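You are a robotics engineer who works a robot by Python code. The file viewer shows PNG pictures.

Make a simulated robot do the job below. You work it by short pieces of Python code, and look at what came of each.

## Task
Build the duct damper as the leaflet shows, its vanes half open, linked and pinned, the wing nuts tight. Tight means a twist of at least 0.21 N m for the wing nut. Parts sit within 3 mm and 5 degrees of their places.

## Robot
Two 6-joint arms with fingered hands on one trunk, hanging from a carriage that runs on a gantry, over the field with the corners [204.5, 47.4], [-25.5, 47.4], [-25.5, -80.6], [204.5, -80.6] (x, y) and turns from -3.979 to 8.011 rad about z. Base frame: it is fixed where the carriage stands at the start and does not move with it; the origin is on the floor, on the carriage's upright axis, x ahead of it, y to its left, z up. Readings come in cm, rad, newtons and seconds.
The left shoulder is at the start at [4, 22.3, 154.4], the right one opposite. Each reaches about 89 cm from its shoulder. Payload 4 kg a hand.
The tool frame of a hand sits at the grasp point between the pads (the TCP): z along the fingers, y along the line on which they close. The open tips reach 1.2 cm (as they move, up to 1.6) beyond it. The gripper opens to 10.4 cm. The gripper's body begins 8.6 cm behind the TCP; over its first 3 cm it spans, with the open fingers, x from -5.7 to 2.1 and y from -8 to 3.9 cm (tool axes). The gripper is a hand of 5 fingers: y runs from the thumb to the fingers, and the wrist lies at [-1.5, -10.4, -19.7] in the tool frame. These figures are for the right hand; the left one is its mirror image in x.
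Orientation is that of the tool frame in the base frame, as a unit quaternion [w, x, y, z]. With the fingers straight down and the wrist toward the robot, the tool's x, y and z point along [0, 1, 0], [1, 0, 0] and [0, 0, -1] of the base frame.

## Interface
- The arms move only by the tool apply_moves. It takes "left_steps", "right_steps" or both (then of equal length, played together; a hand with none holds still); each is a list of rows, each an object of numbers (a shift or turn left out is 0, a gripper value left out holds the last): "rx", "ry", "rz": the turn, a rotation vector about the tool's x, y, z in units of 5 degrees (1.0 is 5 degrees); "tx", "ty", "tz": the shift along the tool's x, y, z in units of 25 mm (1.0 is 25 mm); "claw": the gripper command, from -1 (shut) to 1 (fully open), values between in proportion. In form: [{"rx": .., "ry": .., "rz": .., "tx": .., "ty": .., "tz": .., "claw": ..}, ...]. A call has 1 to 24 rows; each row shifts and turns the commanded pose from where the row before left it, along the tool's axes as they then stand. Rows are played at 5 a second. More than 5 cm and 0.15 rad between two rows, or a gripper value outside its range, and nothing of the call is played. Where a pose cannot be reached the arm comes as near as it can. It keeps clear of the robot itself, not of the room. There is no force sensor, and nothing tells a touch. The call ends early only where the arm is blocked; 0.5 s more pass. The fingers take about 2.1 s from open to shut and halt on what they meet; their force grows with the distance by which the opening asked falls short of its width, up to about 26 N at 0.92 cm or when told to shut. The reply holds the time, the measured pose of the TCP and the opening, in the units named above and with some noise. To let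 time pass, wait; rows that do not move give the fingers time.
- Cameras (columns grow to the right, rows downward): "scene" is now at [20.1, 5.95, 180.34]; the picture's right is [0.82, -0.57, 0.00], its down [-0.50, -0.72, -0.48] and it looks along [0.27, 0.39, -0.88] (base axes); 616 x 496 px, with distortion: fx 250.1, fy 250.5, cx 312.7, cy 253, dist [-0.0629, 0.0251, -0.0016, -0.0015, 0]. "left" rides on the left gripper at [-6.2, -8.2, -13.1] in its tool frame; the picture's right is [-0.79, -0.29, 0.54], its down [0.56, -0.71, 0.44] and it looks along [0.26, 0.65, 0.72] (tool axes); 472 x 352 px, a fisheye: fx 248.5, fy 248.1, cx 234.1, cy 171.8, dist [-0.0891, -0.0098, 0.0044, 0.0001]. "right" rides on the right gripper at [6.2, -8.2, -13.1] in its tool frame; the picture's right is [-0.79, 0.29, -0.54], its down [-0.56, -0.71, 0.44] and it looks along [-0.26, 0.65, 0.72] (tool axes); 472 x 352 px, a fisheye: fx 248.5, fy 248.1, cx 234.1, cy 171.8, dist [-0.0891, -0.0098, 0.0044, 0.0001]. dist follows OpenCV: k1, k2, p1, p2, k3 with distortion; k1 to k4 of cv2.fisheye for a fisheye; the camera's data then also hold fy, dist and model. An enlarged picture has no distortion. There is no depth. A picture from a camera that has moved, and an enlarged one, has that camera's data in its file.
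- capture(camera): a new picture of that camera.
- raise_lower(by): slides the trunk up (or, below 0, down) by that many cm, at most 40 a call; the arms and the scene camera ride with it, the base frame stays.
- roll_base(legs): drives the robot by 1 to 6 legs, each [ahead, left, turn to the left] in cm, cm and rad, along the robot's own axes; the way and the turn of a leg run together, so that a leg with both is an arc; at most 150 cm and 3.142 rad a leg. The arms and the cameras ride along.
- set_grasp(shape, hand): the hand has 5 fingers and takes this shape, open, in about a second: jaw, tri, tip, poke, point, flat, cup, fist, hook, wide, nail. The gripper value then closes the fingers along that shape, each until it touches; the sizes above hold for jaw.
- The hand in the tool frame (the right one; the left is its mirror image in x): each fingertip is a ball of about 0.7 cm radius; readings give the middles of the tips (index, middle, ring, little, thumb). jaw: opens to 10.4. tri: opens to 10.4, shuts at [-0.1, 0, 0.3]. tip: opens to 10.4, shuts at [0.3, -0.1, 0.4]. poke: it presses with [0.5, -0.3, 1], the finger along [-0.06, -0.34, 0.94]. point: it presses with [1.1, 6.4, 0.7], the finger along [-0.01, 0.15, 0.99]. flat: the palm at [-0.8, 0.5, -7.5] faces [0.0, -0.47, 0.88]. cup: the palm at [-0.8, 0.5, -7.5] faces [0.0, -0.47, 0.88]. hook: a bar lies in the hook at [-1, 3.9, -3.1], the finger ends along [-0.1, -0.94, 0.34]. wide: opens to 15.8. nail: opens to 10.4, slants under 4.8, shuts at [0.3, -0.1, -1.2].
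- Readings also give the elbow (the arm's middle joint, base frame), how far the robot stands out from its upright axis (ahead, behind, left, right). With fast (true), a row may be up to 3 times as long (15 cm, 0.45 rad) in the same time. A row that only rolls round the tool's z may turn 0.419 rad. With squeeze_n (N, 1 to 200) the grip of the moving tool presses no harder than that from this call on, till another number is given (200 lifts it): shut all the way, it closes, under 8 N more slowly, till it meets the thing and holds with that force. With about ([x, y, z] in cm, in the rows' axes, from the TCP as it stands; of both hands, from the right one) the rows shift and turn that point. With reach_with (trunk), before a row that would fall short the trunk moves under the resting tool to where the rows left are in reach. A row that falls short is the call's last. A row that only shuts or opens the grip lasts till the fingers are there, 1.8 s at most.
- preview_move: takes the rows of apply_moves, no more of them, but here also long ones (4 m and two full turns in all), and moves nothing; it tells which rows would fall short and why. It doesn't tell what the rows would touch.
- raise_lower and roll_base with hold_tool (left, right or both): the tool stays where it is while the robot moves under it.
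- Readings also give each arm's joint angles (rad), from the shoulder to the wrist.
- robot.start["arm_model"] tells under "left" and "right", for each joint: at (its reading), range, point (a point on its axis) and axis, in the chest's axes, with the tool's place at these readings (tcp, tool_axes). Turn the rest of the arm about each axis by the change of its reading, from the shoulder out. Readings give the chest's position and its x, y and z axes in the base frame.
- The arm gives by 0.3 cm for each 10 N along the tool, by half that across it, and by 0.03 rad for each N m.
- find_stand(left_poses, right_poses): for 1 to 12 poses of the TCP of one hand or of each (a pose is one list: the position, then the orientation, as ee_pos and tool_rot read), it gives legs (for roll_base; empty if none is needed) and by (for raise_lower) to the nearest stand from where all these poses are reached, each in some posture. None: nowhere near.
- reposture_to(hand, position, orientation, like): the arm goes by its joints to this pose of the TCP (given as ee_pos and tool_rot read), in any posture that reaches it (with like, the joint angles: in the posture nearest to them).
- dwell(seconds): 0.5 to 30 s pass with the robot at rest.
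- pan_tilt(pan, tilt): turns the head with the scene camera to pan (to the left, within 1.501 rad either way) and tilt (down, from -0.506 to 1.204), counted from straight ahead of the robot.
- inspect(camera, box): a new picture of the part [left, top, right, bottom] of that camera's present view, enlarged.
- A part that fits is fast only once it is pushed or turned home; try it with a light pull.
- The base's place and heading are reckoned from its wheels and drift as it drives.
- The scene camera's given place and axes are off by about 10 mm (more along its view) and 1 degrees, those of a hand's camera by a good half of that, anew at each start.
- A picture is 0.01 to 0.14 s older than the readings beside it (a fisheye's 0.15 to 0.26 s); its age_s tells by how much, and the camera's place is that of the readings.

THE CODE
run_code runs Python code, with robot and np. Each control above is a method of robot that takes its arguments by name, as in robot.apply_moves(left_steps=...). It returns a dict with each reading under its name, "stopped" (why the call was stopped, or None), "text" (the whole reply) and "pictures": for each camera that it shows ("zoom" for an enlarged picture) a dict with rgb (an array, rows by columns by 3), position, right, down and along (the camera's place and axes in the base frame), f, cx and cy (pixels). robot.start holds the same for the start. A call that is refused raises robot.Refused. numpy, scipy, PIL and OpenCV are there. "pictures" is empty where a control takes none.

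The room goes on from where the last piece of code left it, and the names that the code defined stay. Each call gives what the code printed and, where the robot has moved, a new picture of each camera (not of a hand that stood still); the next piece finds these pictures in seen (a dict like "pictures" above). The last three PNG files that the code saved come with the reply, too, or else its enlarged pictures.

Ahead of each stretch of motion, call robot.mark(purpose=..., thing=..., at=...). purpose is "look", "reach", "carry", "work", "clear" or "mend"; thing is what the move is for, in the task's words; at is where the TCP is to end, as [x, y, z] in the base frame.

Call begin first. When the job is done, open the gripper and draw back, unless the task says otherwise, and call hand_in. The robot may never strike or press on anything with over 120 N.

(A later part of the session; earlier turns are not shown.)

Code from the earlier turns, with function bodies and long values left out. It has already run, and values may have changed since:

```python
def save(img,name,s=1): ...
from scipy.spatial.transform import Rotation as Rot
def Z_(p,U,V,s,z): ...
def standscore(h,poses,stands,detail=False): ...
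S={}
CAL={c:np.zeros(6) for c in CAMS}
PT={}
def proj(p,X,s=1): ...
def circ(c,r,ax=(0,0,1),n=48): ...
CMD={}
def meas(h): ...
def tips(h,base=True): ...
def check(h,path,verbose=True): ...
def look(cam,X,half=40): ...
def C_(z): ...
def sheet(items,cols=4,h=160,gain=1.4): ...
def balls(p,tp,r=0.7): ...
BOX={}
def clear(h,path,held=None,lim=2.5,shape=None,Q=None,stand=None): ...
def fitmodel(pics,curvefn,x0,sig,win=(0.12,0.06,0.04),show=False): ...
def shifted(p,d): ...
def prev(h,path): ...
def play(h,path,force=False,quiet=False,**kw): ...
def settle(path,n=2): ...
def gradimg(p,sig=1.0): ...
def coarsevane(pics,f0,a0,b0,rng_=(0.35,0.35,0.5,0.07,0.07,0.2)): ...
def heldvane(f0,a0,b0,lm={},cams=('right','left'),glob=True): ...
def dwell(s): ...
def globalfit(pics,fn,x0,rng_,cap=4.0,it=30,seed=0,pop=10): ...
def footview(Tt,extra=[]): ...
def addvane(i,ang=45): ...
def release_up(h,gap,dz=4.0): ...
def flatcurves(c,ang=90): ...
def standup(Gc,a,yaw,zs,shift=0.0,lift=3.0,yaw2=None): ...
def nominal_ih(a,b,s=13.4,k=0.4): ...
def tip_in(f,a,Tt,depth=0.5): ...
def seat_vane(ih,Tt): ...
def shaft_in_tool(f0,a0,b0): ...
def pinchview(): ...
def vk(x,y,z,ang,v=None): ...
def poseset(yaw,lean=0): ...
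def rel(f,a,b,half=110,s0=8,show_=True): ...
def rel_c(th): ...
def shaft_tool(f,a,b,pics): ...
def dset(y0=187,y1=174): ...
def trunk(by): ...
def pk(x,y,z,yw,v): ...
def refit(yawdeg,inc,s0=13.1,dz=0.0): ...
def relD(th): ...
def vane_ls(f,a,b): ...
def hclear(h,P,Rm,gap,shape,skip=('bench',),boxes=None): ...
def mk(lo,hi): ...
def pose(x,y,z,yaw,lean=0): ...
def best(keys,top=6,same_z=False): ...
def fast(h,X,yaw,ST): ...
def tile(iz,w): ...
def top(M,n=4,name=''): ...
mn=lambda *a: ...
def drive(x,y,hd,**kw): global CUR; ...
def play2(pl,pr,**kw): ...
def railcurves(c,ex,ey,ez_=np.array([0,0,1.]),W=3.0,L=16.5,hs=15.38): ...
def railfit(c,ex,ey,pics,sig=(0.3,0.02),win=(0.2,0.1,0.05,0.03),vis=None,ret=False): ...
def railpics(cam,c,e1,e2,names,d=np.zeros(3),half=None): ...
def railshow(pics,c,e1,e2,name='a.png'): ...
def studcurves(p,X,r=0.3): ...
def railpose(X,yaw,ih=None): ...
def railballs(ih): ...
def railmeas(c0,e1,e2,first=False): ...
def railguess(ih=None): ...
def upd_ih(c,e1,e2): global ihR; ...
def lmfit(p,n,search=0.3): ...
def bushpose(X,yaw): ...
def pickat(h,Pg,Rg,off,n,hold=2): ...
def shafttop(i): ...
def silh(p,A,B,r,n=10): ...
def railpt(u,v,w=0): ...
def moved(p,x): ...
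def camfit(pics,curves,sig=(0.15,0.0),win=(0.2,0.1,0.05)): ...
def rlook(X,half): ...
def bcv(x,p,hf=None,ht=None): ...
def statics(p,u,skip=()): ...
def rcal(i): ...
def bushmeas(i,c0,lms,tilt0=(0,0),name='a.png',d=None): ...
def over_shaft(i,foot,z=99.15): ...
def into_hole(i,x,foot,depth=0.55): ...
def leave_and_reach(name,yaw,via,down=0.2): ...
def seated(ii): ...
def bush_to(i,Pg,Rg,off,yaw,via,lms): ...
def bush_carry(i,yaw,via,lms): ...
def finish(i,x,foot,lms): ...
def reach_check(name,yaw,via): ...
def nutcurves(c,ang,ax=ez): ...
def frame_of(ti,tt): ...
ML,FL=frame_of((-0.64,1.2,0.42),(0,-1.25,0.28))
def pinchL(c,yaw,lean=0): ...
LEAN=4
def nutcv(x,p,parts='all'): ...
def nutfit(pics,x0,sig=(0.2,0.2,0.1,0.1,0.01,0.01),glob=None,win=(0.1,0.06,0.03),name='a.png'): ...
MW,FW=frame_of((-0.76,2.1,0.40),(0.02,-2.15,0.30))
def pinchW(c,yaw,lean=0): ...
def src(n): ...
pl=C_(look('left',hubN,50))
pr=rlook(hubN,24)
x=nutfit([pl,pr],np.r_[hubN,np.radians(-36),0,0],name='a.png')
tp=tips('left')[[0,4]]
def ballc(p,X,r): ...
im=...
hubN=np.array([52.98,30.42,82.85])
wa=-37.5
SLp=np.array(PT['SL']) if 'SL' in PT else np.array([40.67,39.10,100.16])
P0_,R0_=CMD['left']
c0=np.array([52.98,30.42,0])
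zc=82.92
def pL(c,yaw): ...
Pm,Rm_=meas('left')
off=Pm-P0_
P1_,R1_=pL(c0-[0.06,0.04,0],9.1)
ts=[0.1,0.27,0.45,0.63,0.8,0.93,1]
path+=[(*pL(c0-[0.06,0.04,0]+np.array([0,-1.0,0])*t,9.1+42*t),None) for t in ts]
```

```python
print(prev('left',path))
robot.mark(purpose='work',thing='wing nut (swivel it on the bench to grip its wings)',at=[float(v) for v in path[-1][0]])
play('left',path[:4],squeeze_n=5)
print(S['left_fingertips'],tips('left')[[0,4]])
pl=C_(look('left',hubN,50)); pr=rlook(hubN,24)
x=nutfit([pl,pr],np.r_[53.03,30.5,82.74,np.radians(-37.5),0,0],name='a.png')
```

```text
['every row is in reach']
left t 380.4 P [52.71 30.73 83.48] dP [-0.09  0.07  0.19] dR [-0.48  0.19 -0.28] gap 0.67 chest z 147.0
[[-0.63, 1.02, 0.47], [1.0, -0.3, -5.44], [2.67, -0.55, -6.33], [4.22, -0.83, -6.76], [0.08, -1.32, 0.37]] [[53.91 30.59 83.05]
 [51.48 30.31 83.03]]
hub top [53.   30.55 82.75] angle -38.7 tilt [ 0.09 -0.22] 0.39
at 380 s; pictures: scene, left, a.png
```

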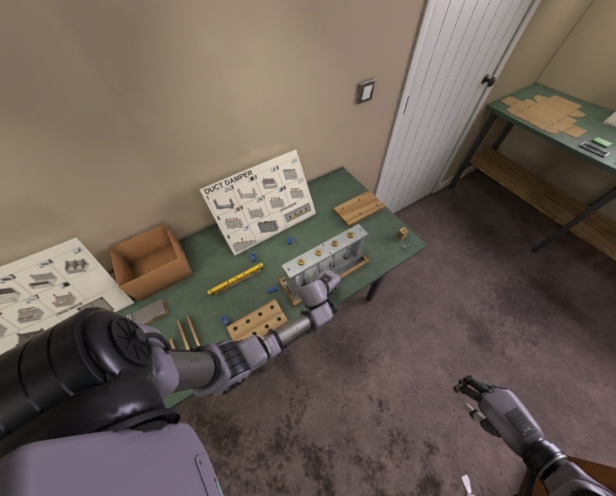

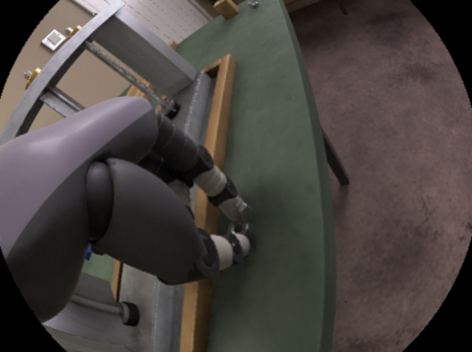

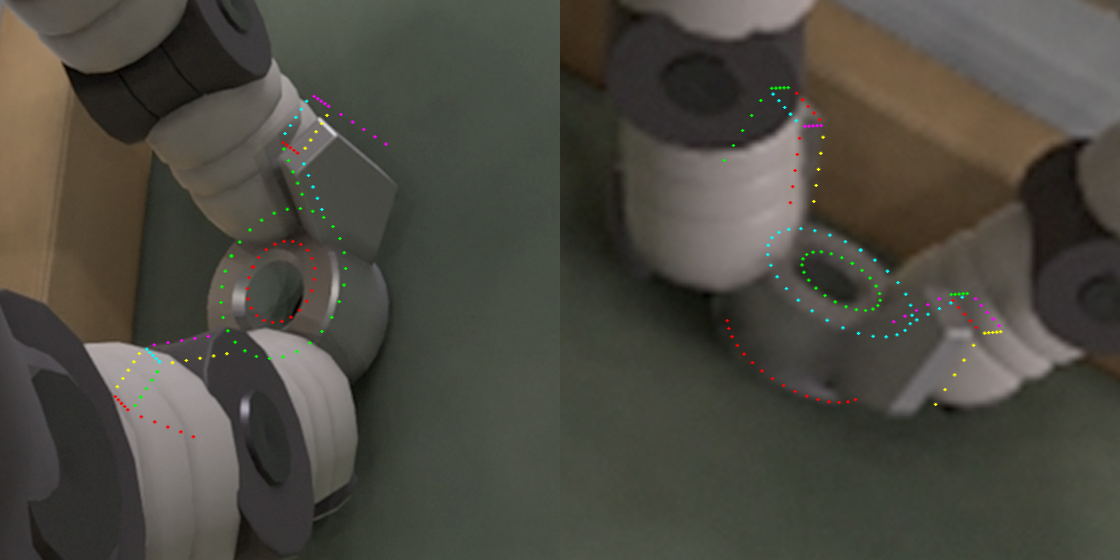

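```python
path=[(*pL(c0-[0.06,0.04,0]+np.array([0,-1.0,0])*t,9.1+46*t),None) for t in ts]
path=settle(path,1); print(prev('left',path)); play('left',path)
print(S['left_fingertips'],tips('left')[[0,4]])
hub=np.r_[tips('left')[[0,4]].mean(0)[:2],82.8]
pl=C_(look('left',hub,50)); pr=rlook(hub,24)
x=nutfit([pl,pr],np.r_[hub,np.radians(-5),0,0],glob=(0.4,0.4,0.1,0.35,0.01,0.01),name='a.png')
```

```text
['every row is in reach']
left t 382.2 P [52.91 29.68 83.72] dP [0.27 0.2  0.43] dR [ 0.13 -0.15 -0.16] gap 0.6 chest z 147.01
[[-0.59, 0.63, 0.31], [1.04, -0.34, -5.69], [2.67, -0.56, -6.5], [4.32, -0.79, -6.98], [-0.09, -0.62, 0.13]] [[53.68 30.09 83.43]
 [52.77 29.08 83.54]]
coarse 0.59
hub top [52.84 29.86 82.71] angle 9.6 tilt [-0.43  0.44] 0.4
at 382 s; pictures: scene, left, a.png
```

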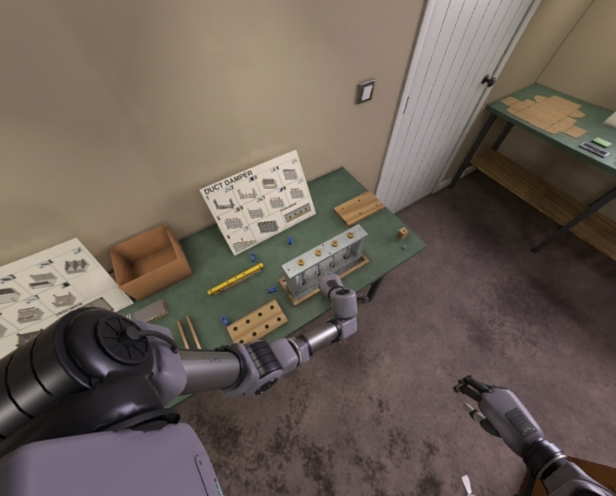

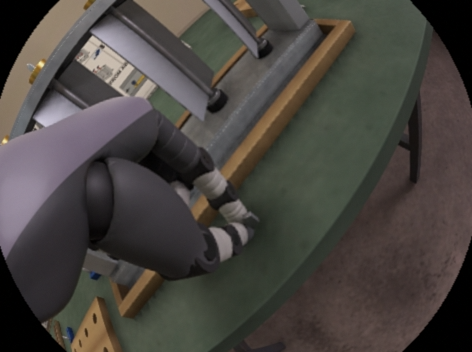

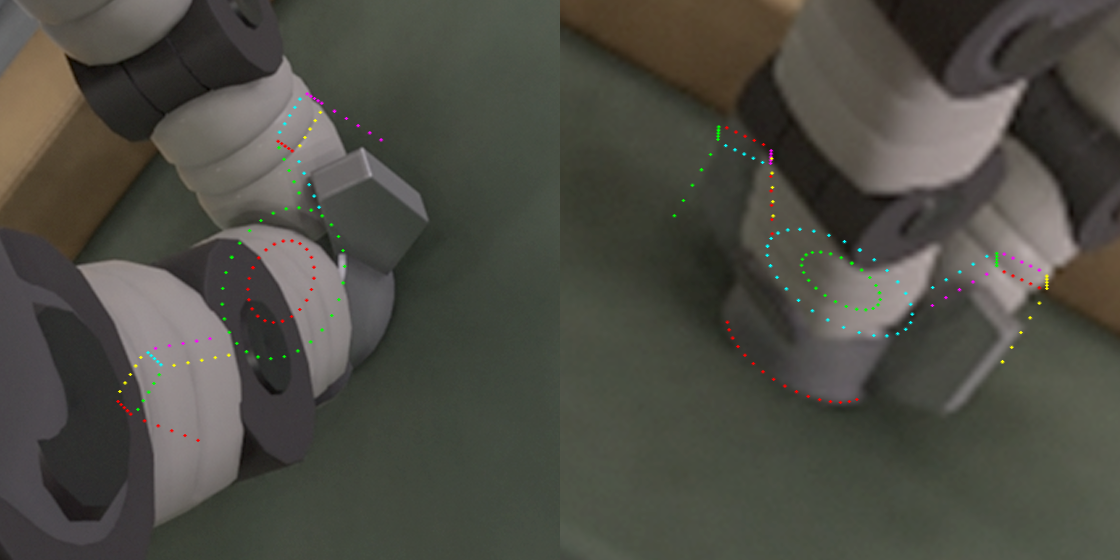

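```python
def nutcv1(x,p):
    o=nutcv(x,p); k=1 if p['cam']=='right' else 0
    return o[:k]+o[k+2:k+9]
x,sc=globalfit([pl,pr],nutcv1,np.r_[52.84,29.86,82.73,np.radians(-20),0,0],np.array((0.15,0.15,0.05,0.3,0.003,0.003)))
x,s_,e=fitmodel([pl,pr],nutcv1,x,(0.1,0.1,0.03,0.1,0.005,0.005),win=(0.06,0.03)); print(x[:3],np.degrees(x[3]),e,sc)
save(sheet([(p,[X for X,_ in nutcv(x,p)],x[:3],2.6) for p in (pl,pr)],3,280,1.4),'a.png')
for L_ in (4,8,12,16):
  for yw in (np.degrees(x[3]),):
    P_,R_w=pinchW(x[:3]+[0,0,0.5],yw,L_)
    mg=standscore('left',[(P_,R_w)],[(5.39,-7.16,147.0,3.03)])
    print(L_,yw,hclear('left',P_,R_w,3.7,'tip'),hclear('left',P_,R_w,3.7,'tip',skip=('bench','tray')),mg, (P_+R_w@np.array([1.5,-10.4,-19.7])))
```

```text
[52.81 29.88 82.7 ] -12.234093703838749 0.6731539370381501 0.854277039690452
4 -12.234093703838749 (1.3, 'wrist-postL') (1.3, 'wrist-postL') [[0.33]] [ 41.76  30.82 102.95]
8 -12.234093703838749 (1.5, 'thumb-tray') (2.2, 'fingers-blade3') [[0.3]] [ 41.47  29.48 102.8 ]
12 -12.234093703838749 (1.5, 'thumb-tray') (2.5, 'fingers-blade3') [[0.27]] [ 41.18  28.15 102.56]
16 -12.234093703838749 (1.5, 'thumb-tray') (2.9, 'fingers-blade3') [[0.25]] [ 40.9   26.84 102.22]
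at 382 s; pictures: a.png
```

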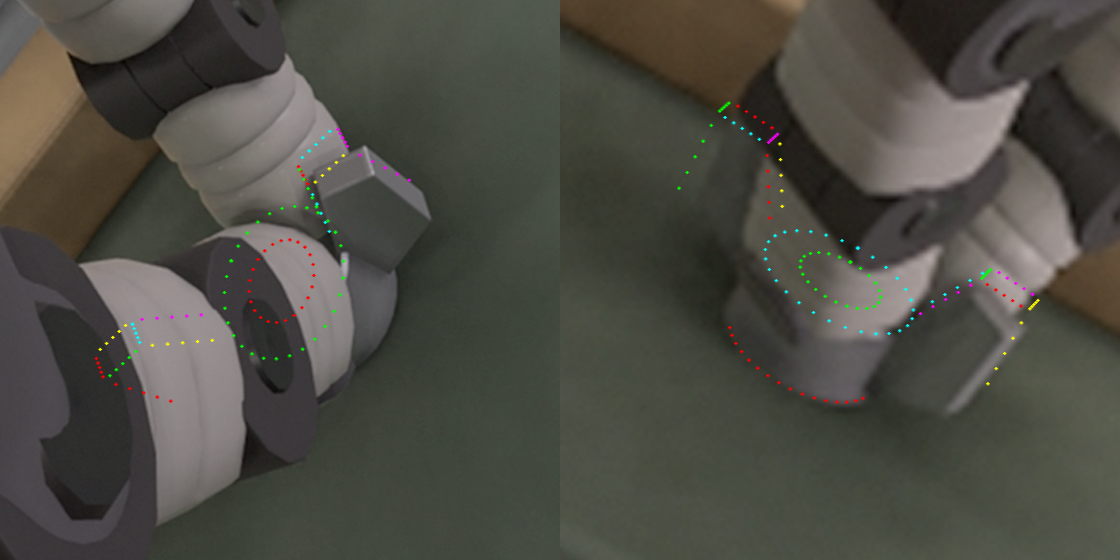

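```python
def sheet_pt(p,c,rad,h,U,V,z):
    s=min(12,h/(rad*p['f']/((np.array(c)-p['position'])@p['along']))); uv=proj(p,c,s)[0]; u=(int(uv[0])-h+U); v=(int(uv[1])-h+V); return Z_(p,u,v,s,z)
for U,V in [(312,175),(320,192),(373,172),(363,148)]:
    X_=sheet_pt(pl,x[:3],2.6,280,U,V,83.62); d=X_-x[:3]; print(X_,np.hypot(*d[:2]),np.degrees(np.arctan2(d[1],d[0])))
x2,s_,e=fitmodel([pl,pr],nutcv1,np.r_[x[:3],np.radians(-27),0,0],(0.1,0.1,0.03,0.1,0.005,0.005),win=(0.06,0.03)); print(x2[:3],np.degrees(x2[3]),e)
save(sheet([(p,[X for X,_ in nutcv(x2,p)],x[:3],2.6) for p in (pl,pr)],3,280,1.4),'a.png')
for L_ in (4,8,12,16,20):
  for yw in (-22,-26,-30):
    P_,R_w=pinchW(x[:3]+[0,0,0.55],yw,L_)
    mg=standscore('left',[(P_,R_w)],[(5.39,-7.16,147.0,3.03)])
    print(L_,yw,hclear('left',P_,R_w,3.7,'tip'),hclear('left',P_,R_w,3.7,'tip',skip=('bench','tray')),mg, (P_+R_w@np.array([1.5,-10.4,-19.7])))
```

```text
[53.89 29.59 83.62] 1.1162964272833527 -15.013842845500752
[53.84 29.39 83.62] 1.13566965327509 -25.084564039230234
[54.3  29.08 83.62] 1.685800885552047 -28.249001766211617
[54.38 29.33 83.62] 1.660627248091889 -19.18321654315166
[52.81 29.92 82.68] -24.715331794577384 0.530017059690309
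4 -22 (-0.3, 'wrist-postL') (-0.3, 'wrist-postL') [[0.38]] [ 42.08  32.69 103.  ]
4 -26 (-0.9, 'wrist-postL') (-0.9, 'wrist-postL') [[0.39]] [ 42.3   33.43 103.  ]
4 -30 (-1.4, 'wrist-postL') (-1.4, 'wrist-postL') [[0.41]] [ 42.58  34.15 103.  ]
8 -22 (0.7, 'wrist-postL') (0.7, 'wrist-postL') [[0.35]] [ 41.57  31.41 102.85]
8 -26 (0.1, 'wrist-postL') (0.1, 'wrist-postL') [[0.37]] [ 41.7   32.19 102.85]
8 -30 (-0.6, 'wrist-postL') (-0.6, 'wrist-postL') [[0.39]] [ 41.89  32.96 102.85]
12 -22 (1.1, 'thumb-tray') (1.8, 'wrist-postL') [[0.32]] [ 41.06  30.15 102.61]
12 -26 (0.9, 'thumb-tray') (1.1, 'wrist-postL') [[0.34]] [ 41.11  30.97 102.61]
12 -30 (0.3, 'wrist-postL') (0.3, 'wrist-postL') [[0.36]] [ 41.21  31.78 102.61]
16 -22 (1.1, 'thumb-tray') (2.8, 'wrist-toprail') [[0.29]] [ 40.56  28.91 102.27]
16 -26 (0.9, 'thumb-tray') (2.1, 'wrist-toprail') [[0.31]] [ 40.52  29.76 102.27]
16 -30 (0.7, 'thumb-tray') (1.3, 'wrist-postL') [[0.33]] [ 40.54  30.62 102.27]
20 -22 (1.1, 'thumb-tray') (3.4, 'fingers-blade3') [[0.27]] [ 40.06  27.69 101.84]
20 -26 (0.9, 'thumb-tray') (3.0, 'wrist-toprail') [[0.29]] [ 39.94  28.58 101.84]
20 -30 (0.7, 'thumb-tray') (2.1, 'wrist-toprail') [[0.31]] [ 39.88  29.48 101.84]
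at 382 s; pictures: a.png
```

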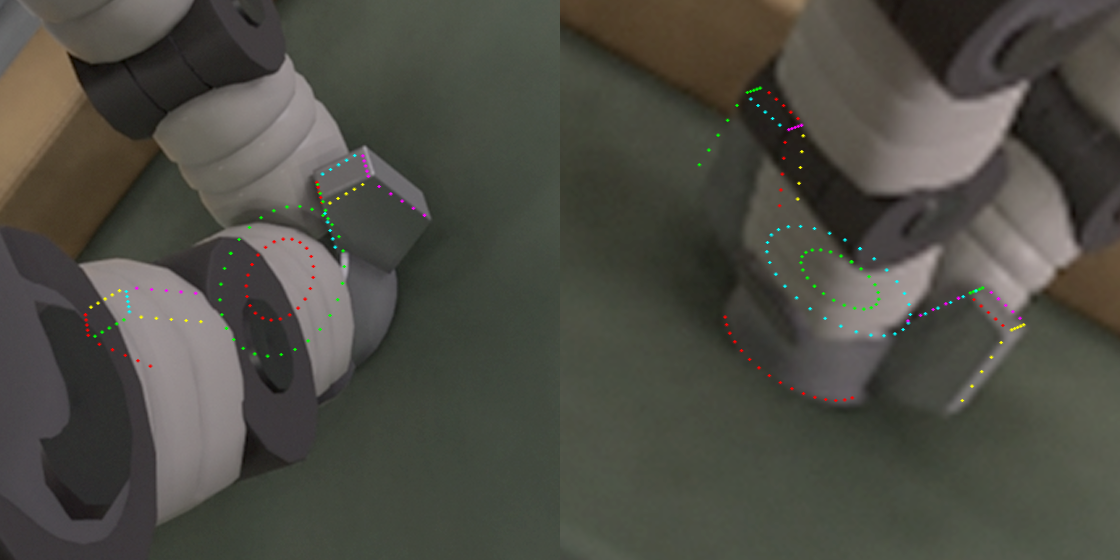

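```python
LN=14; hub=np.array([52.82,29.9,82.78]); wa=-23
def pW(c,z,yaw,ln=None): return pinchW(np.r_[c[:2],z],yaw,LN if ln is None else ln)
seq=[(83.6,55,4,1.2),(84.4,52,4.5,2.0),(84.9,45,5.5,3.0),(85.1,37,6.5,3.8),(85.1,29,7.5,4.3),(85.1,21,8.6,4.3),(85.1,13,9.7,4.3),(85.1,5,10.8,4.3),(85.1,-3,12,4.3),(85.0,-11,13,4.3),(84.8,-18,13.7,4.3),(84.4,-22,14,4.3),(83.9,-23,14,4.3),(83.6,-23,14,4.3)]
path=[(*pW(hub,z,y,l),g) for z,y,l,g in seq]; path=settle(path,1)
print(check('left',path)); clear('left',path,lim=2.2); print(prev('left',path)); print([round(np.linalg.norm(Rot.from_matrix(a[1].T@b[1]).as_rotvec()),3) for a,b in zip([CMD['left']]+path[:-1],path)])
```

```text
rows 15 err 0.01 margins [1.17 0.14 0.92 2.07 0.98 1.56] min|q6| 0.6 max dq [0.03 0.03 0.07 0.16 0.07 0.23] end q [ 0.03  0.14  1.3   0.2  -0.6  -0.42]
True
clear {'fingers-tray': (0.9, 1), 'fingers-bench': (0.9, 0), 'fingers-blade2': (1.2, 3), 'thumb-bench': (0.8, 13), 'palm-blade2': (1.5, 2), 'palm-toprail': (1.8, 4), 'thumb-tray': (0.9, 13)}
['every row is in reach']
[np.float64(0.082), np.float64(0.053), np.float64(0.123), np.float64(0.141), np.float64(0.141), np.float64(0.141), np.float64(0.141), np.float64(0.141), np.float64(0.141), np.float64(0.141), np.float64(0.123), np.float64(0.07), np.float64(0.017), np.float64(0.0), np.float64(0.0)]
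at 382 s; pictures: scene
```

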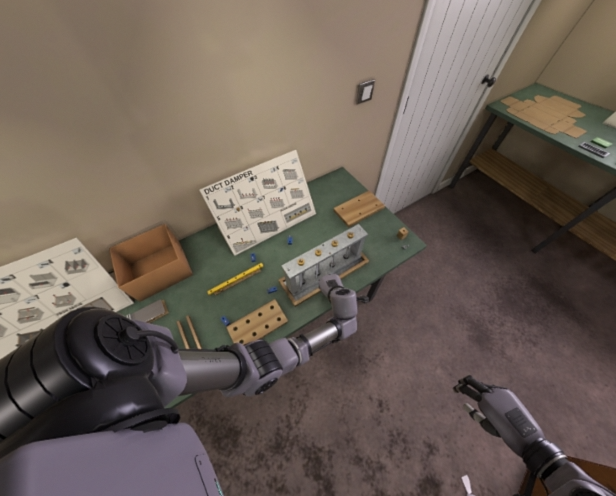

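```python
path[0]=(*pW(hub,83.9,55,4),None)
robot.mark(purpose='reach',thing='wing nut (left), by its wing tips',at=[float(v) for v in path[-1][0]])
play('left',path,squeeze_n=12)
print(S['left_fingertips'],tips('left')[[0,4]])
pl=C_(look('left',hub,55)); pr=rlook(hub,26)
x=nutfit([pl,pr],np.r_[hub,np.radians(-23),0,0],glob=(0.3,0.3,0.1,0.25,0.01,0.01),name='a.png')
xl=nutfit([pl],x,sig=(0.15,0.15,0.03,0.1,0.005,0.005),name='b.png')
```

```text
left t 385.5 P [52.95 30.12 84.15] dP [ 0.07 -0.05  0.12] dR [-0.33  0.02 -0.51] gap 4.22 chest z 147.0
[[-0.85, 2.74, 0.45], [1.05, -0.43, -4.68], [2.58, -0.71, -5.52], [4.19, -0.95, -6.1], [-0.08, -2.8, 0.28]] [[55.48 28.76 83.7 ]
 [50.25 30.76 83.67]]
coarse 0.6
hub top [52.59 30.14 82.86] angle -20.8 tilt [1.84 2.56] 0.42
hub top [52.58 30.14 82.86] angle -20.9 tilt [1.92 2.49] 0.28
at 385 s; pictures: scene, left, a.png, b.png
```

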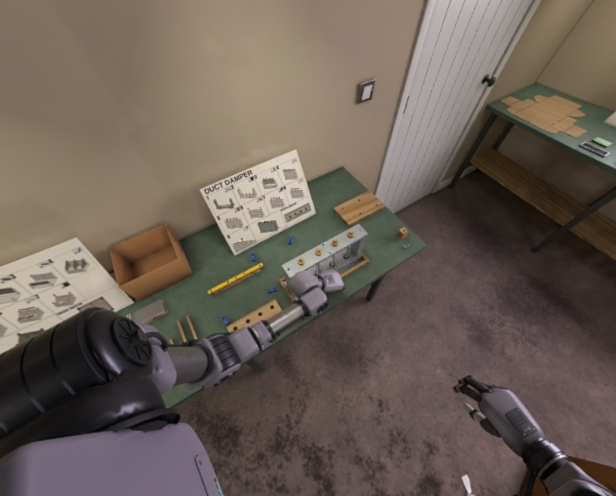

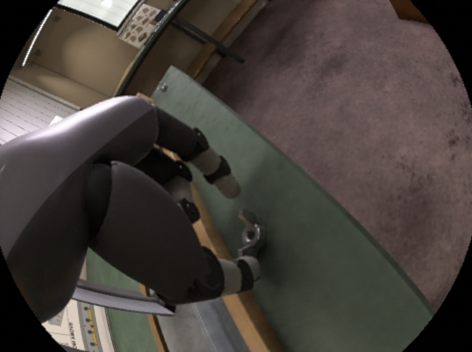

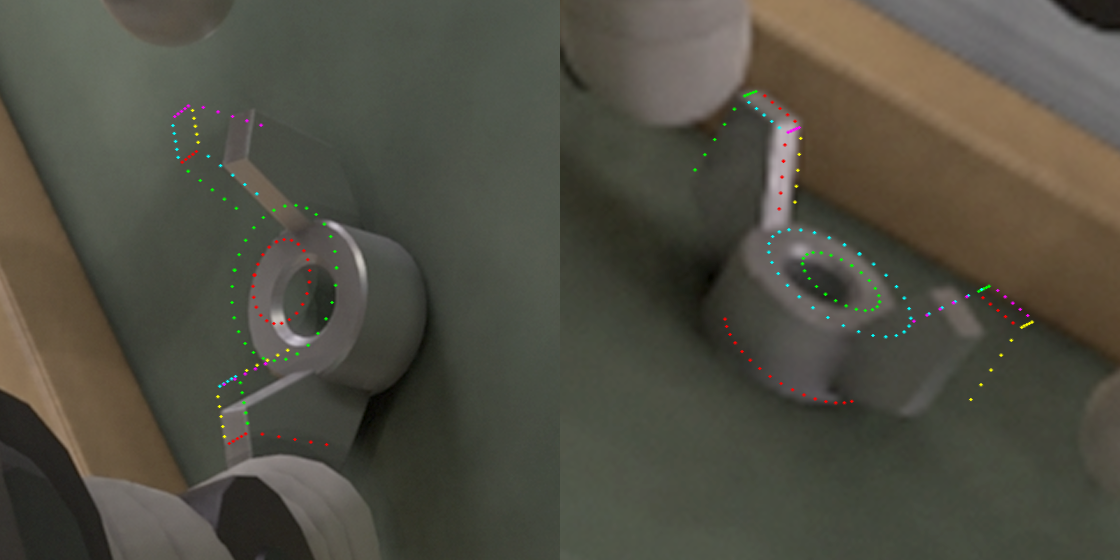

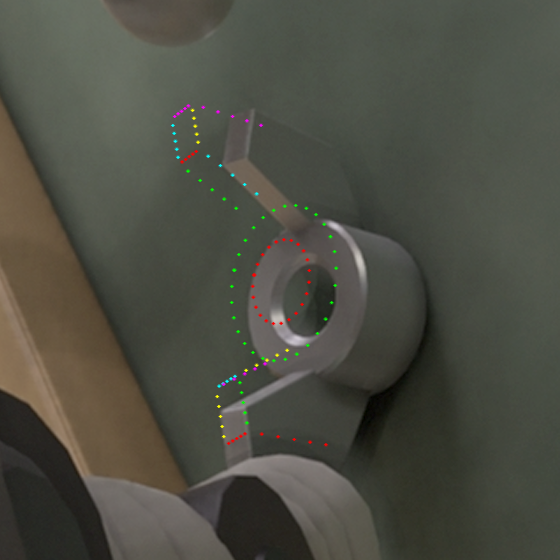

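```python
for a0 in (-32,-40,-48):
    x,sc=globalfit([pl,pr],nutcv,np.r_[52.5,29.95,82.75,np.radians(a0),0,0],np.array((0.25,0.25,0.1,0.12,0.003,0.003)))
    print(x[:3],np.degrees(x[3]),sc)
    if a0==-32 or sc>best_[0]: best_=(sc,x)
x=nutfit([pl,pr],best_[1],sig=(0.1,0.1,0.05,0.1,0.004,0.004),name='a.png')
```

```text
[52.32 30.1  82.76] -34.59722295779792 0.8446550542736424
[52.34 30.07 82.76] -34.808870084403516 0.8464991009440331
[52.37 30.16 82.73] -41.134299823899475 0.8309829937905371
hub top [52.36 30.11 82.75] angle -35.6 tilt [-0.93 -0.67] 1.08
at 385 s; pictures: a.png
```

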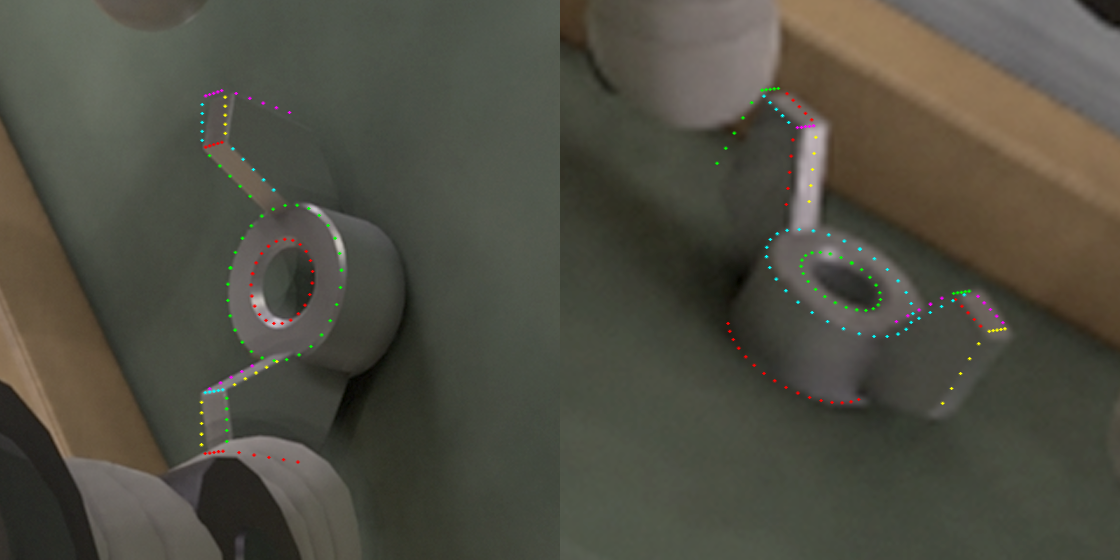

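```python
BOX['postL']=mk([39.49,36.9,82],[41.73,41.4,98.8]); BOX['postR']=mk([70.4,36.9,82],[72.6,41.4,98.8])
BOX['studL']=mk([40.35,38.8,98],[40.99,39.4,100.2]); BOX['studR']=mk([71.1,38.85,98],[71.75,39.5,100.2])
def onray(p,X,z): d=X-p['position']; return p['position']+d*(z-p['position'][2])/d[2]
for z_ in (82.75,82.9,83.05):
    xl,s_,e=fitmodel([pl],nutcv,np.r_[onray(pl,x[:3],z_),x[3],0,0],(0.1,0.1,0.005,0.1,0.002,0.002),win=(0.08,0.05,0.03)); print(xl[:3],np.degrees(xl[3]),e)
xl,s_,e=fitmodel([pl],nutcv,np.r_[onray(pl,x[:3],82.9),x[3],0,0],(0.3,0.3,0.3,0.1,0.005,0.005),win=(0.08,0.05,0.03)); print('free',xl[:3],np.degrees(xl[3:]),e,s_)
xr,s_,e=fitmodel([pr],nutcv,np.r_[onray(pr,x[:3],82.83),x[3],0,0],(0.1,0.1,0.005,0.1,0.002,0.002),win=(0.12,0.08,0.05)); print('right',xr[:3],np.degrees(xr[3:]),e)
save(sheet([(pl,[X for X,_ in nutcv(xl,pl)]+balls(pl,tips('left')[[0,4]]),xl[:3],3.4),(pr,[X for X,_ in nutcv(xr,pr)]+balls(pr,tips('left')[[0,4]]),xr[:3],3.4)],2,400),'a.png')
for L_ in (16,18,20,22):
    P_,R_w=pinchW([52.3,30.05,83.3],-36,L_)
    print(L_,hclear('left',P_,R_w,3.8,'tip'),hclear('left',P_,R_w,3.8,'tip',skip=('bench','tray')),standscore('left',[(P_,R_w)],[(5.39,-7.16,147.0,3.03)]))
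```

```text
[52.33 30.12 82.75] -33.17203977366261 1.175425808812251
[52.23 30.01 82.9 ] -33.11082582193128 0.9895646594219766
[52.11 29.92 83.05] -33.47574713332929 0.5924856414929283
free [52.48 30.21 82.57] [-35.81  -1.24  -2.01] 0.8615057444895777 [0.03 0.02 0.03 0.01 0.01 0.01]
right [52.42 30.05 82.83] [-37.87  -2.62  -1.51] 0.7089546798192129
16 (0.2, 'wrist-toprail') (0.2, 'wrist-toprail') [[0.37]]
18 (0.3, 'thumb-tray') (0.5, 'wrist-toprail') [[0.36]]
20 (0.3, 'thumb-tray') (0.8, 'wrist-toprail') [[0.35]]
22 (0.3, 'thumb-tray') (1.2, 'wrist-toprail') [[0.34]]
at 385 s; pictures: a.png
```

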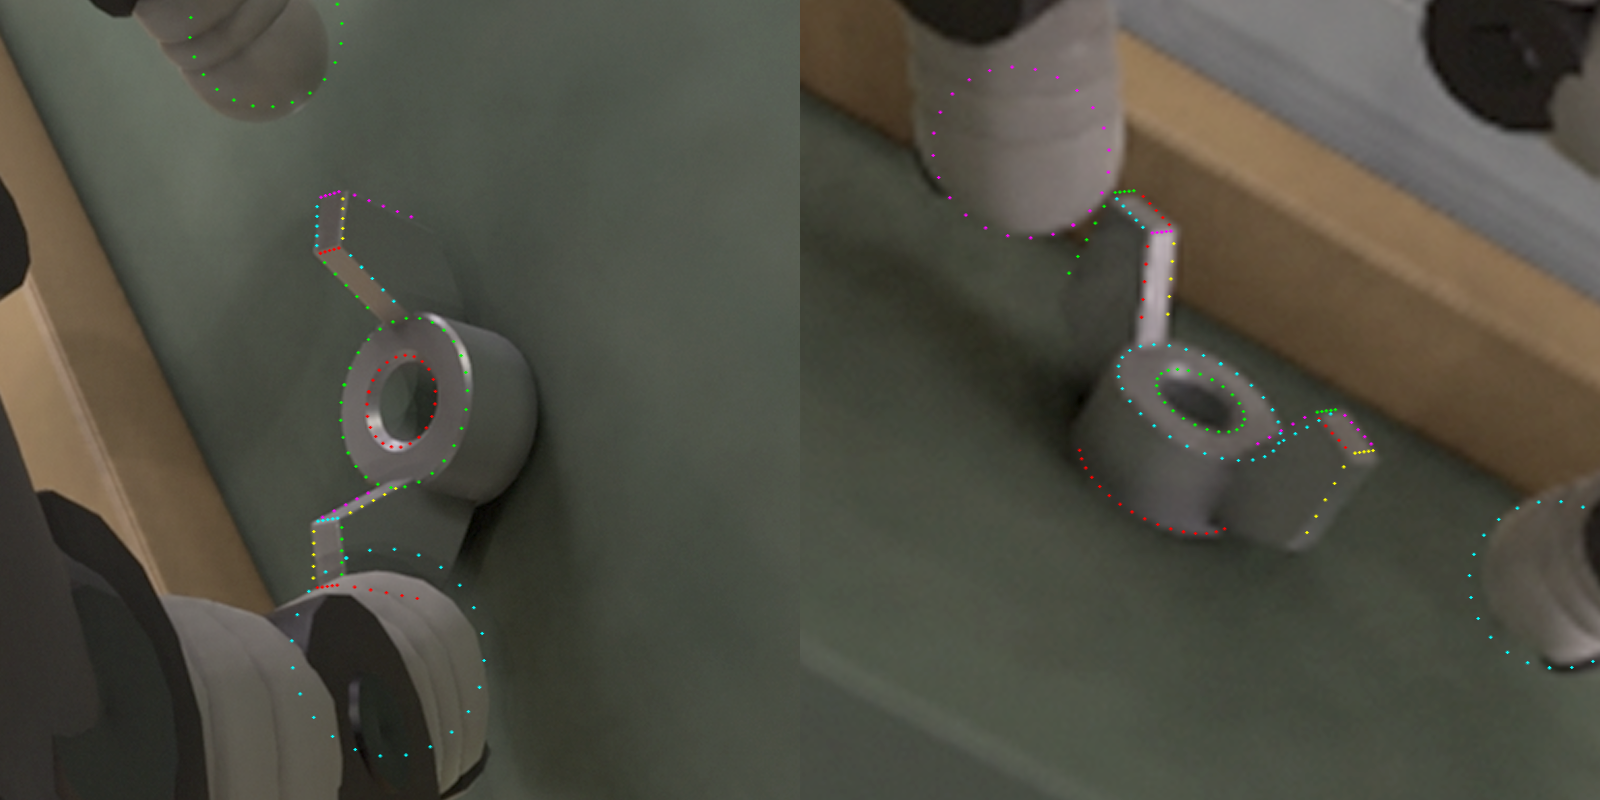

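```python
LN=22; wa=-35.5; hub=np.array([52.3,30.07,82.85]); ew=np.array([np.cos(np.radians(wa)),np.sin(np.radians(wa)),0])
cnow=CMD['left'][0]+CMD['left'][1]@MW; print(cnow)
cf=hub+0.08*ew
path=[(*pW([52.62,29.88],83.95,-25,16),None),(*pW([52.42,29.97],84.0,-29,18.5),None),(*pW([52.34,30.02],83.9,-33,21),None),(*pW(cf,83.6,wa,22),3.9),(*pW(cf,83.3,wa,22),3.9)]
path=settle(path,2)
print(check('left',path)); clear('left',path,lim=2.2); print(prev('left',path))
for p_,r_,g in path[:5]:
    t=p_+r_@np.array([-0.05,-2.8,0.3]); d=t-hub; print(t, 'thumb to wing tip', np.linalg.norm([-(d@ew)-1.6,max(0,abs(np.cross(ew,d)[2])-0.15),max(0,t[2]-83.75)]).round(2))
```

```text
[52.82 29.9  83.6 ]
rows 7 err 0.02 margins [1.14 0.31 1.16 2.5  1.42 2.21] min|q6| 0.53 max dq [0.02 0.01 0.02 0.06 0.02 0.12] end q [-0.01  0.16  1.34  0.37 -0.53 -0.79]
True
clear {'fingers-bench': (0.7, 6), 'thumb-tray': (0.3, 3), 'thumb-bench': (0.5, 4), 'wrist-toprail': (1.3, 6), 'wrist-postL': (1.9, 6)}
['every row is in reach']
[50.02 30.9  83.88] thumb to wing tip 0.9
[49.9  31.17 83.93] thumb to wing tip 1.07
[49.91 31.4  83.82] thumb to wing tip 1.13
[50.   31.51 83.52] thumb to wing tip 1.11
[50.   31.51 83.22] thumb to wing tip 1.11
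at 385 s; pictures: scene
```

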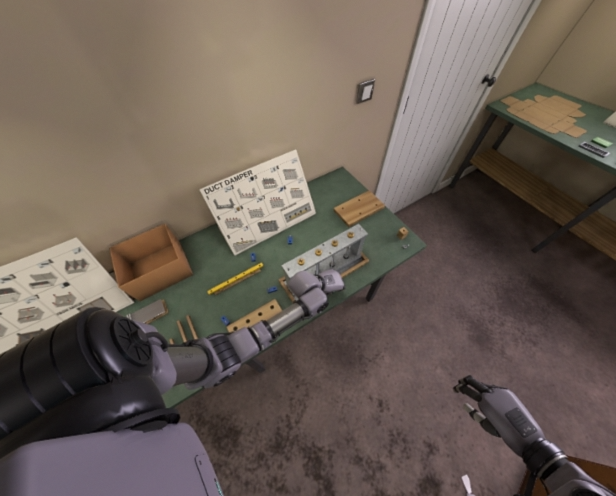

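```python
path=[(p_,r_,None) for p_,r_,g in path]
robot.mark(purpose='reach',thing='wing nut (left), by its wing tips',at=[float(v) for v in path[-1][0]])
play('left',path)
def nutmeas(hub,ang,zt=None,glob=(0.2,0.2,0.05,0.12,0.003,0.003),tl=0.004,show_=True,half=(58,28)):
    pl=C_(look('left',hub,half[0])); pr=rlook(hub,half[1]); out=[]
    for p in (pl,pr):
        x0=np.r_[hub,np.radians(ang),0,0]; g=np.array(glob); g[2]=0.002
        x,sc=globalfit([p],nutcv,x0,g); x,s_,e=fitmodel([p],nutcv,x,(0.1,0.1,0.005,0.1,tl,tl),win=(0.08,0.05,0.03)); out.append(x); print(p['cam'],x[:3],np.degrees(x[3:]),round(sc,2),round(e,2))
    return pl,pr,out[0],out[1]
pl,pr,xl,xr=nutmeas(hub,wa)
tp=tips('left')[[0,4]]; print(S['left_fingertips'],tp)
save(sheet([(p,[X for X,_ in nutcv(x_,p)]+balls(p,tp),hub+[0,0,0.3],4.0) for p,x_ in((pl,xl),(pr,xr))],2,420),'a.png')
```

```text
left t 386.9 P [52.41 30.21 83.91] dP [-0.04 -0.01  0.15] dR [ 0.05  0.08 -0.51] gap 4.22 chest z 147.0
left [52.46 30.19 82.85] [-33.62  -1.06  -3.96] 0.87 1.0
right [52.41 30.05 82.85] [-38.25  -2.67  -1.03] 0.93 0.63
[[-0.85, 2.74, 0.45], [1.05, -0.43, -4.68], [2.58, -0.71, -5.52], [4.19, -0.95, -6.1], [-0.08, -2.8, 0.28]] [[54.62 28.39 83.42]
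 [49.96 31.48 83.38]]
at 387 s; pictures: scene, left, a.png
```

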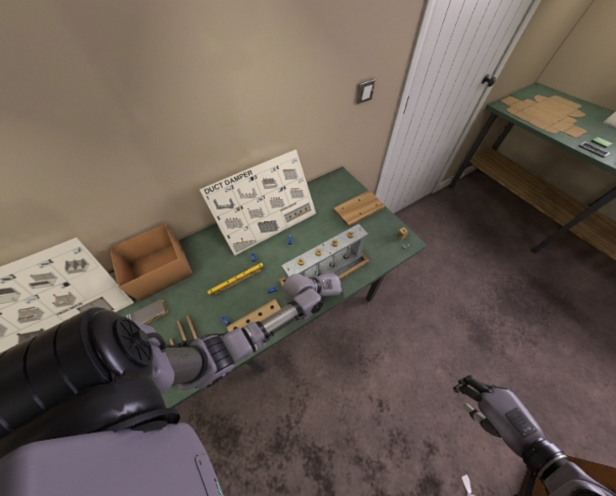

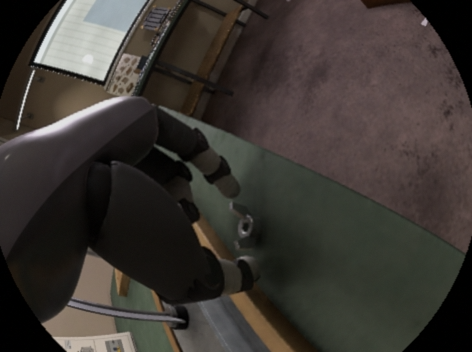

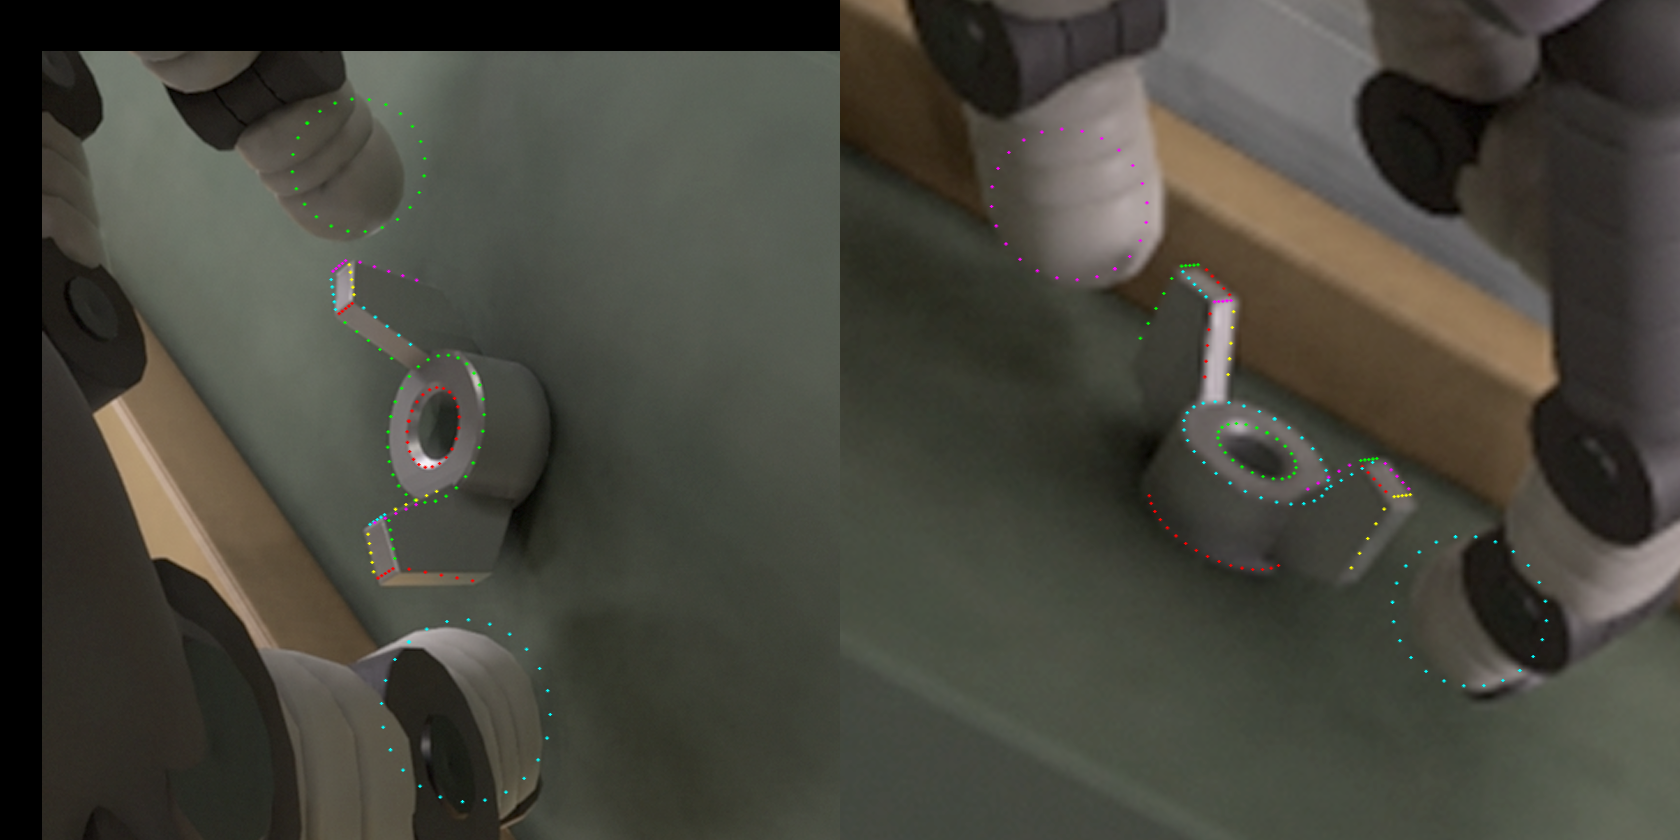

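```python
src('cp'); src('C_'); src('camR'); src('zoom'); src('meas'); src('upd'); print(CAL)
ps_=[robot.capture(camera='left') for i in range(10)]
print([k for k in ps_[0].keys()][:30])
pos=np.array([p['pictures']['left']['position'] for p in ps_]); print(pos.std(0),pos.mean(0))
ee=np.array([p['left_ee_pos'] for p in ps_]) if 'left_ee_pos' in ps_[0] else None
if ee is not None:
    print(ee.std(0),ee.mean(0)); print(np.array([p['left_fingertips'] for p in ps_]).std(0)[[0,4]])
```

```text
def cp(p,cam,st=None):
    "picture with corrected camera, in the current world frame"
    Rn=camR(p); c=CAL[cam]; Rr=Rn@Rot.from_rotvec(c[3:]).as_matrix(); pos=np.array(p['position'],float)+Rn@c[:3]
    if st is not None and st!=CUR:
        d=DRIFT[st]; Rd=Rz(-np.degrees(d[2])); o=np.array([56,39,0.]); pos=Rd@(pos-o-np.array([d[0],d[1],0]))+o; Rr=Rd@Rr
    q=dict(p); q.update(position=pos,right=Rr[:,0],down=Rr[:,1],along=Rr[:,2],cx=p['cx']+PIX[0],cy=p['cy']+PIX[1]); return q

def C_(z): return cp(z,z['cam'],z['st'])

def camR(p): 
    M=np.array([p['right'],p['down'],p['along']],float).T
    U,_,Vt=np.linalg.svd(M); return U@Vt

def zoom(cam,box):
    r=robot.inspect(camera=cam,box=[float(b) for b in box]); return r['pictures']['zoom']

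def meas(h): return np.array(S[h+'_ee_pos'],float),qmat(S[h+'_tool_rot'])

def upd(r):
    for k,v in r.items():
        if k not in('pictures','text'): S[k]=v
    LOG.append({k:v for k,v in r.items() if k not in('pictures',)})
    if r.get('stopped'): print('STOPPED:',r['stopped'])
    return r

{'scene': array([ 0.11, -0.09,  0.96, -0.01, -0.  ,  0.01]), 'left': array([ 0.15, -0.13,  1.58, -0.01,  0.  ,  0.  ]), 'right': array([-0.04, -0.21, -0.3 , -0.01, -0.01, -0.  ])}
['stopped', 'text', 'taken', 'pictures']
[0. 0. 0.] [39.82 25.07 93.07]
at 387 s; pictures: none, as the robot has not moved
```

```python
def padcv(r,dirs):
    # outline of the ball at the finger's end: the half facing along dirs
    def f(x,p):
        d=x[:3]-p['position']; d/=np.linalg.norm(d); a=dirs-d*(dirs@d); a/=np.linalg.norm(a); b=np.cross(d,a); th=np.radians(np.linspace(-85,85,35))
        return [(x[:3]+r*(np.outer(np.cos(th),a)+np.outer(np.sin(th),b)),0)]
    return f
Pm,Rm_=meas('left'); di=Rm_@np.array([0.05,-0.62,0.78]); dt=Rm_@np.array([0,0.45,0.89])
res={}; items=[]
for nm,t,r,dd in(('index',tp[0],0.66,di),('thumb',tp[1],0.82,dt)):
    for p in(pl,pr):
        f=padcv(r,dd); x_,sc=globalfit([p],f,t,np.array([0.25,0.25,0.25])); x_,s_,e=fitmodel([p],f,x_,(0.2,0.2,0.2),win=(0.08,0.04))
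        res[nm,p['cam']]=x_; items.append((p,[f(x_,p)[0][0],x_[None]],x_,1.5)); print(nm,p['cam'],round(sc,2),round(e,2))
save(sheet(items,4,200,1.6),'a.png')
def rayto(p,X): d=X-p['position']; return p['position'],d/np.linalg.norm(d)
def tri2(Xl,Xr):
    (a,u),(b,v)=rayto(pl,Xl),rayto(pr,Xr); t=np.linalg.lstsq(np.c_[u,-v],b-a,rcond=None)[0]; A_,B_=a+t[0]*u,b+t[1]*v; return (A_+B_)/2,B_-A_
N_,g_=tri2(xl[:3],xr[:3]); print('nut',N_,g_)
for nm in('index','thumb'):
    X_,g_=tri2(res[nm,'left'],res[nm,'right']); a=np.radians(-37.5); d=X_-N_; print(nm,X_,g_,'along',d[0]*np.cos(a)+d[1]*np.sin(a),'lat',-d[0]*np.sin(a)+d[1]*np.cos(a),'up',d[2])
```

```text
index left 1.0 0.46
index right 0.77 0.49
thumb left 0.99 0.94
thumb right 0.98 0.55
nut [52.44 30.17 82.82] [-0.04 -0.03 -0.06]
index [54.93 28.65 83.33] [-0.02 -0.02 -0.04] along 2.8970339984305657 lat 0.3075519338636514 up 0.5083805031693771
thumb [49.83 31.62 83.59] [-0.01 -0.01 -0.02] along -2.948268620868765 lat -0.4392834143733848 up 0.7693395169982011
at 387 s; pictures: a.png
```

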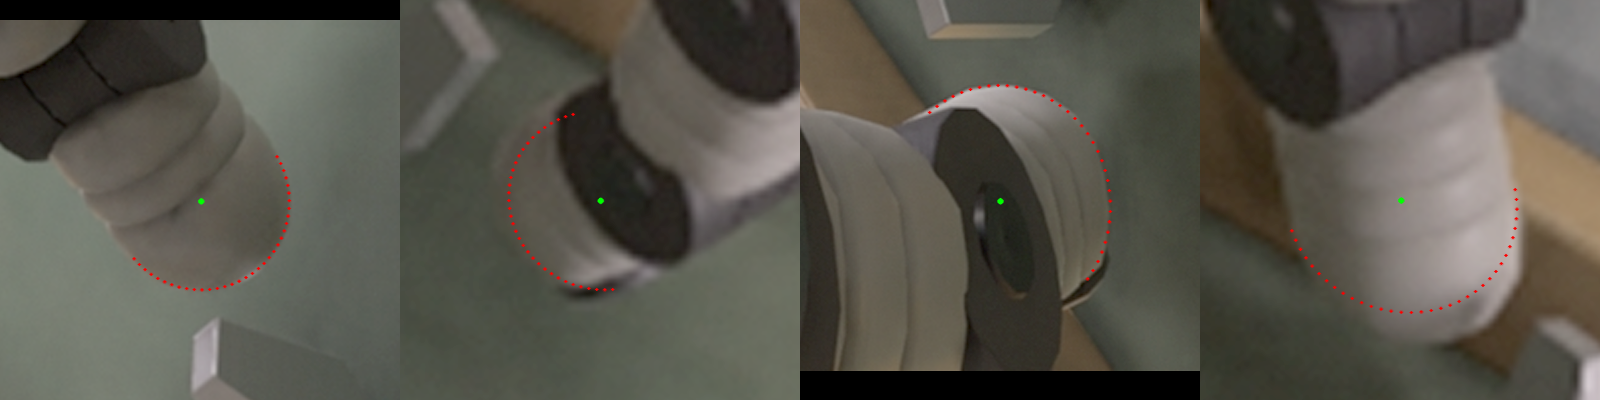

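```python
Xt=res['thumb','right']+0.2*pr['down']+0.03*pr['right']; Xi=res['index','right']-0.1*pr['right']-0.05*pr['down']
for nm,Xr_ in(('index',Xi),('thumb',Xt)):
    X_,g_=tri2(res[nm,'left'],Xr_); a=np.radians(-37.5); d=X_-N_; print(nm,X_,g_,'along',d[0]*np.cos(a)+d[1]*np.sin(a),'lat',-d[0]*np.sin(a)+d[1]*np.cos(a),'up',d[2])
for nm,t in zip(('index','thumb'),tp):
    d=t-N_; print('reading',nm,'along',d[0]*np.cos(a)+d[1]*np.sin(a),'lat',-d[0]*np.sin(a)+d[1]*np.cos(a),'up',d[2])
# wing direction by triangulated wing-top corners
xj,s_,e=fitmodel([shifted(pl,np.array([-0.04,-0.03,-0.06])),pr],nutcv,np.r_[N_,np.radians(-37),0,0],(0.1,0.1,0.1,0.1,0.03,0.03),win=(0.08,0.05,0.03)); print(xj[:3],np.degrees(xj[3:]),e,np.degrees(s_[3:]))
pl2=C_(look('left',N_+[0,0,0.4],36)); pr2=rlook(N_+[0,0,0.4],14)
save(sheet([(p,[],N_+[0,0,0.4],2.2) for p in (pl2,pr2)],2,420,1.6),'a.png')
```

```text
index [54.82 28.62 83.37] [-0.04 -0.04 -0.07] along 2.8361230733326854 lat 0.2176220166146443 up 0.5486585389281515
thumb [49.98 31.72 83.39] [-0.05 -0.05 -0.09] along -2.8983935081971035 lat -0.2725617190322087 up 0.5750595752675167
reading index along 2.811799973440891 lat -0.08599972138351974 up 0.6025992728591092
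reading thumb along -2.7705941427961336 lat -0.47114427700059935 up 0.5585583568737604
[52.42 30.12 82.81] [-36.05  -1.73  -1.96] 0.7345267219364104 [0.29 0.22 0.26]
at 387 s; pictures: a.png
```

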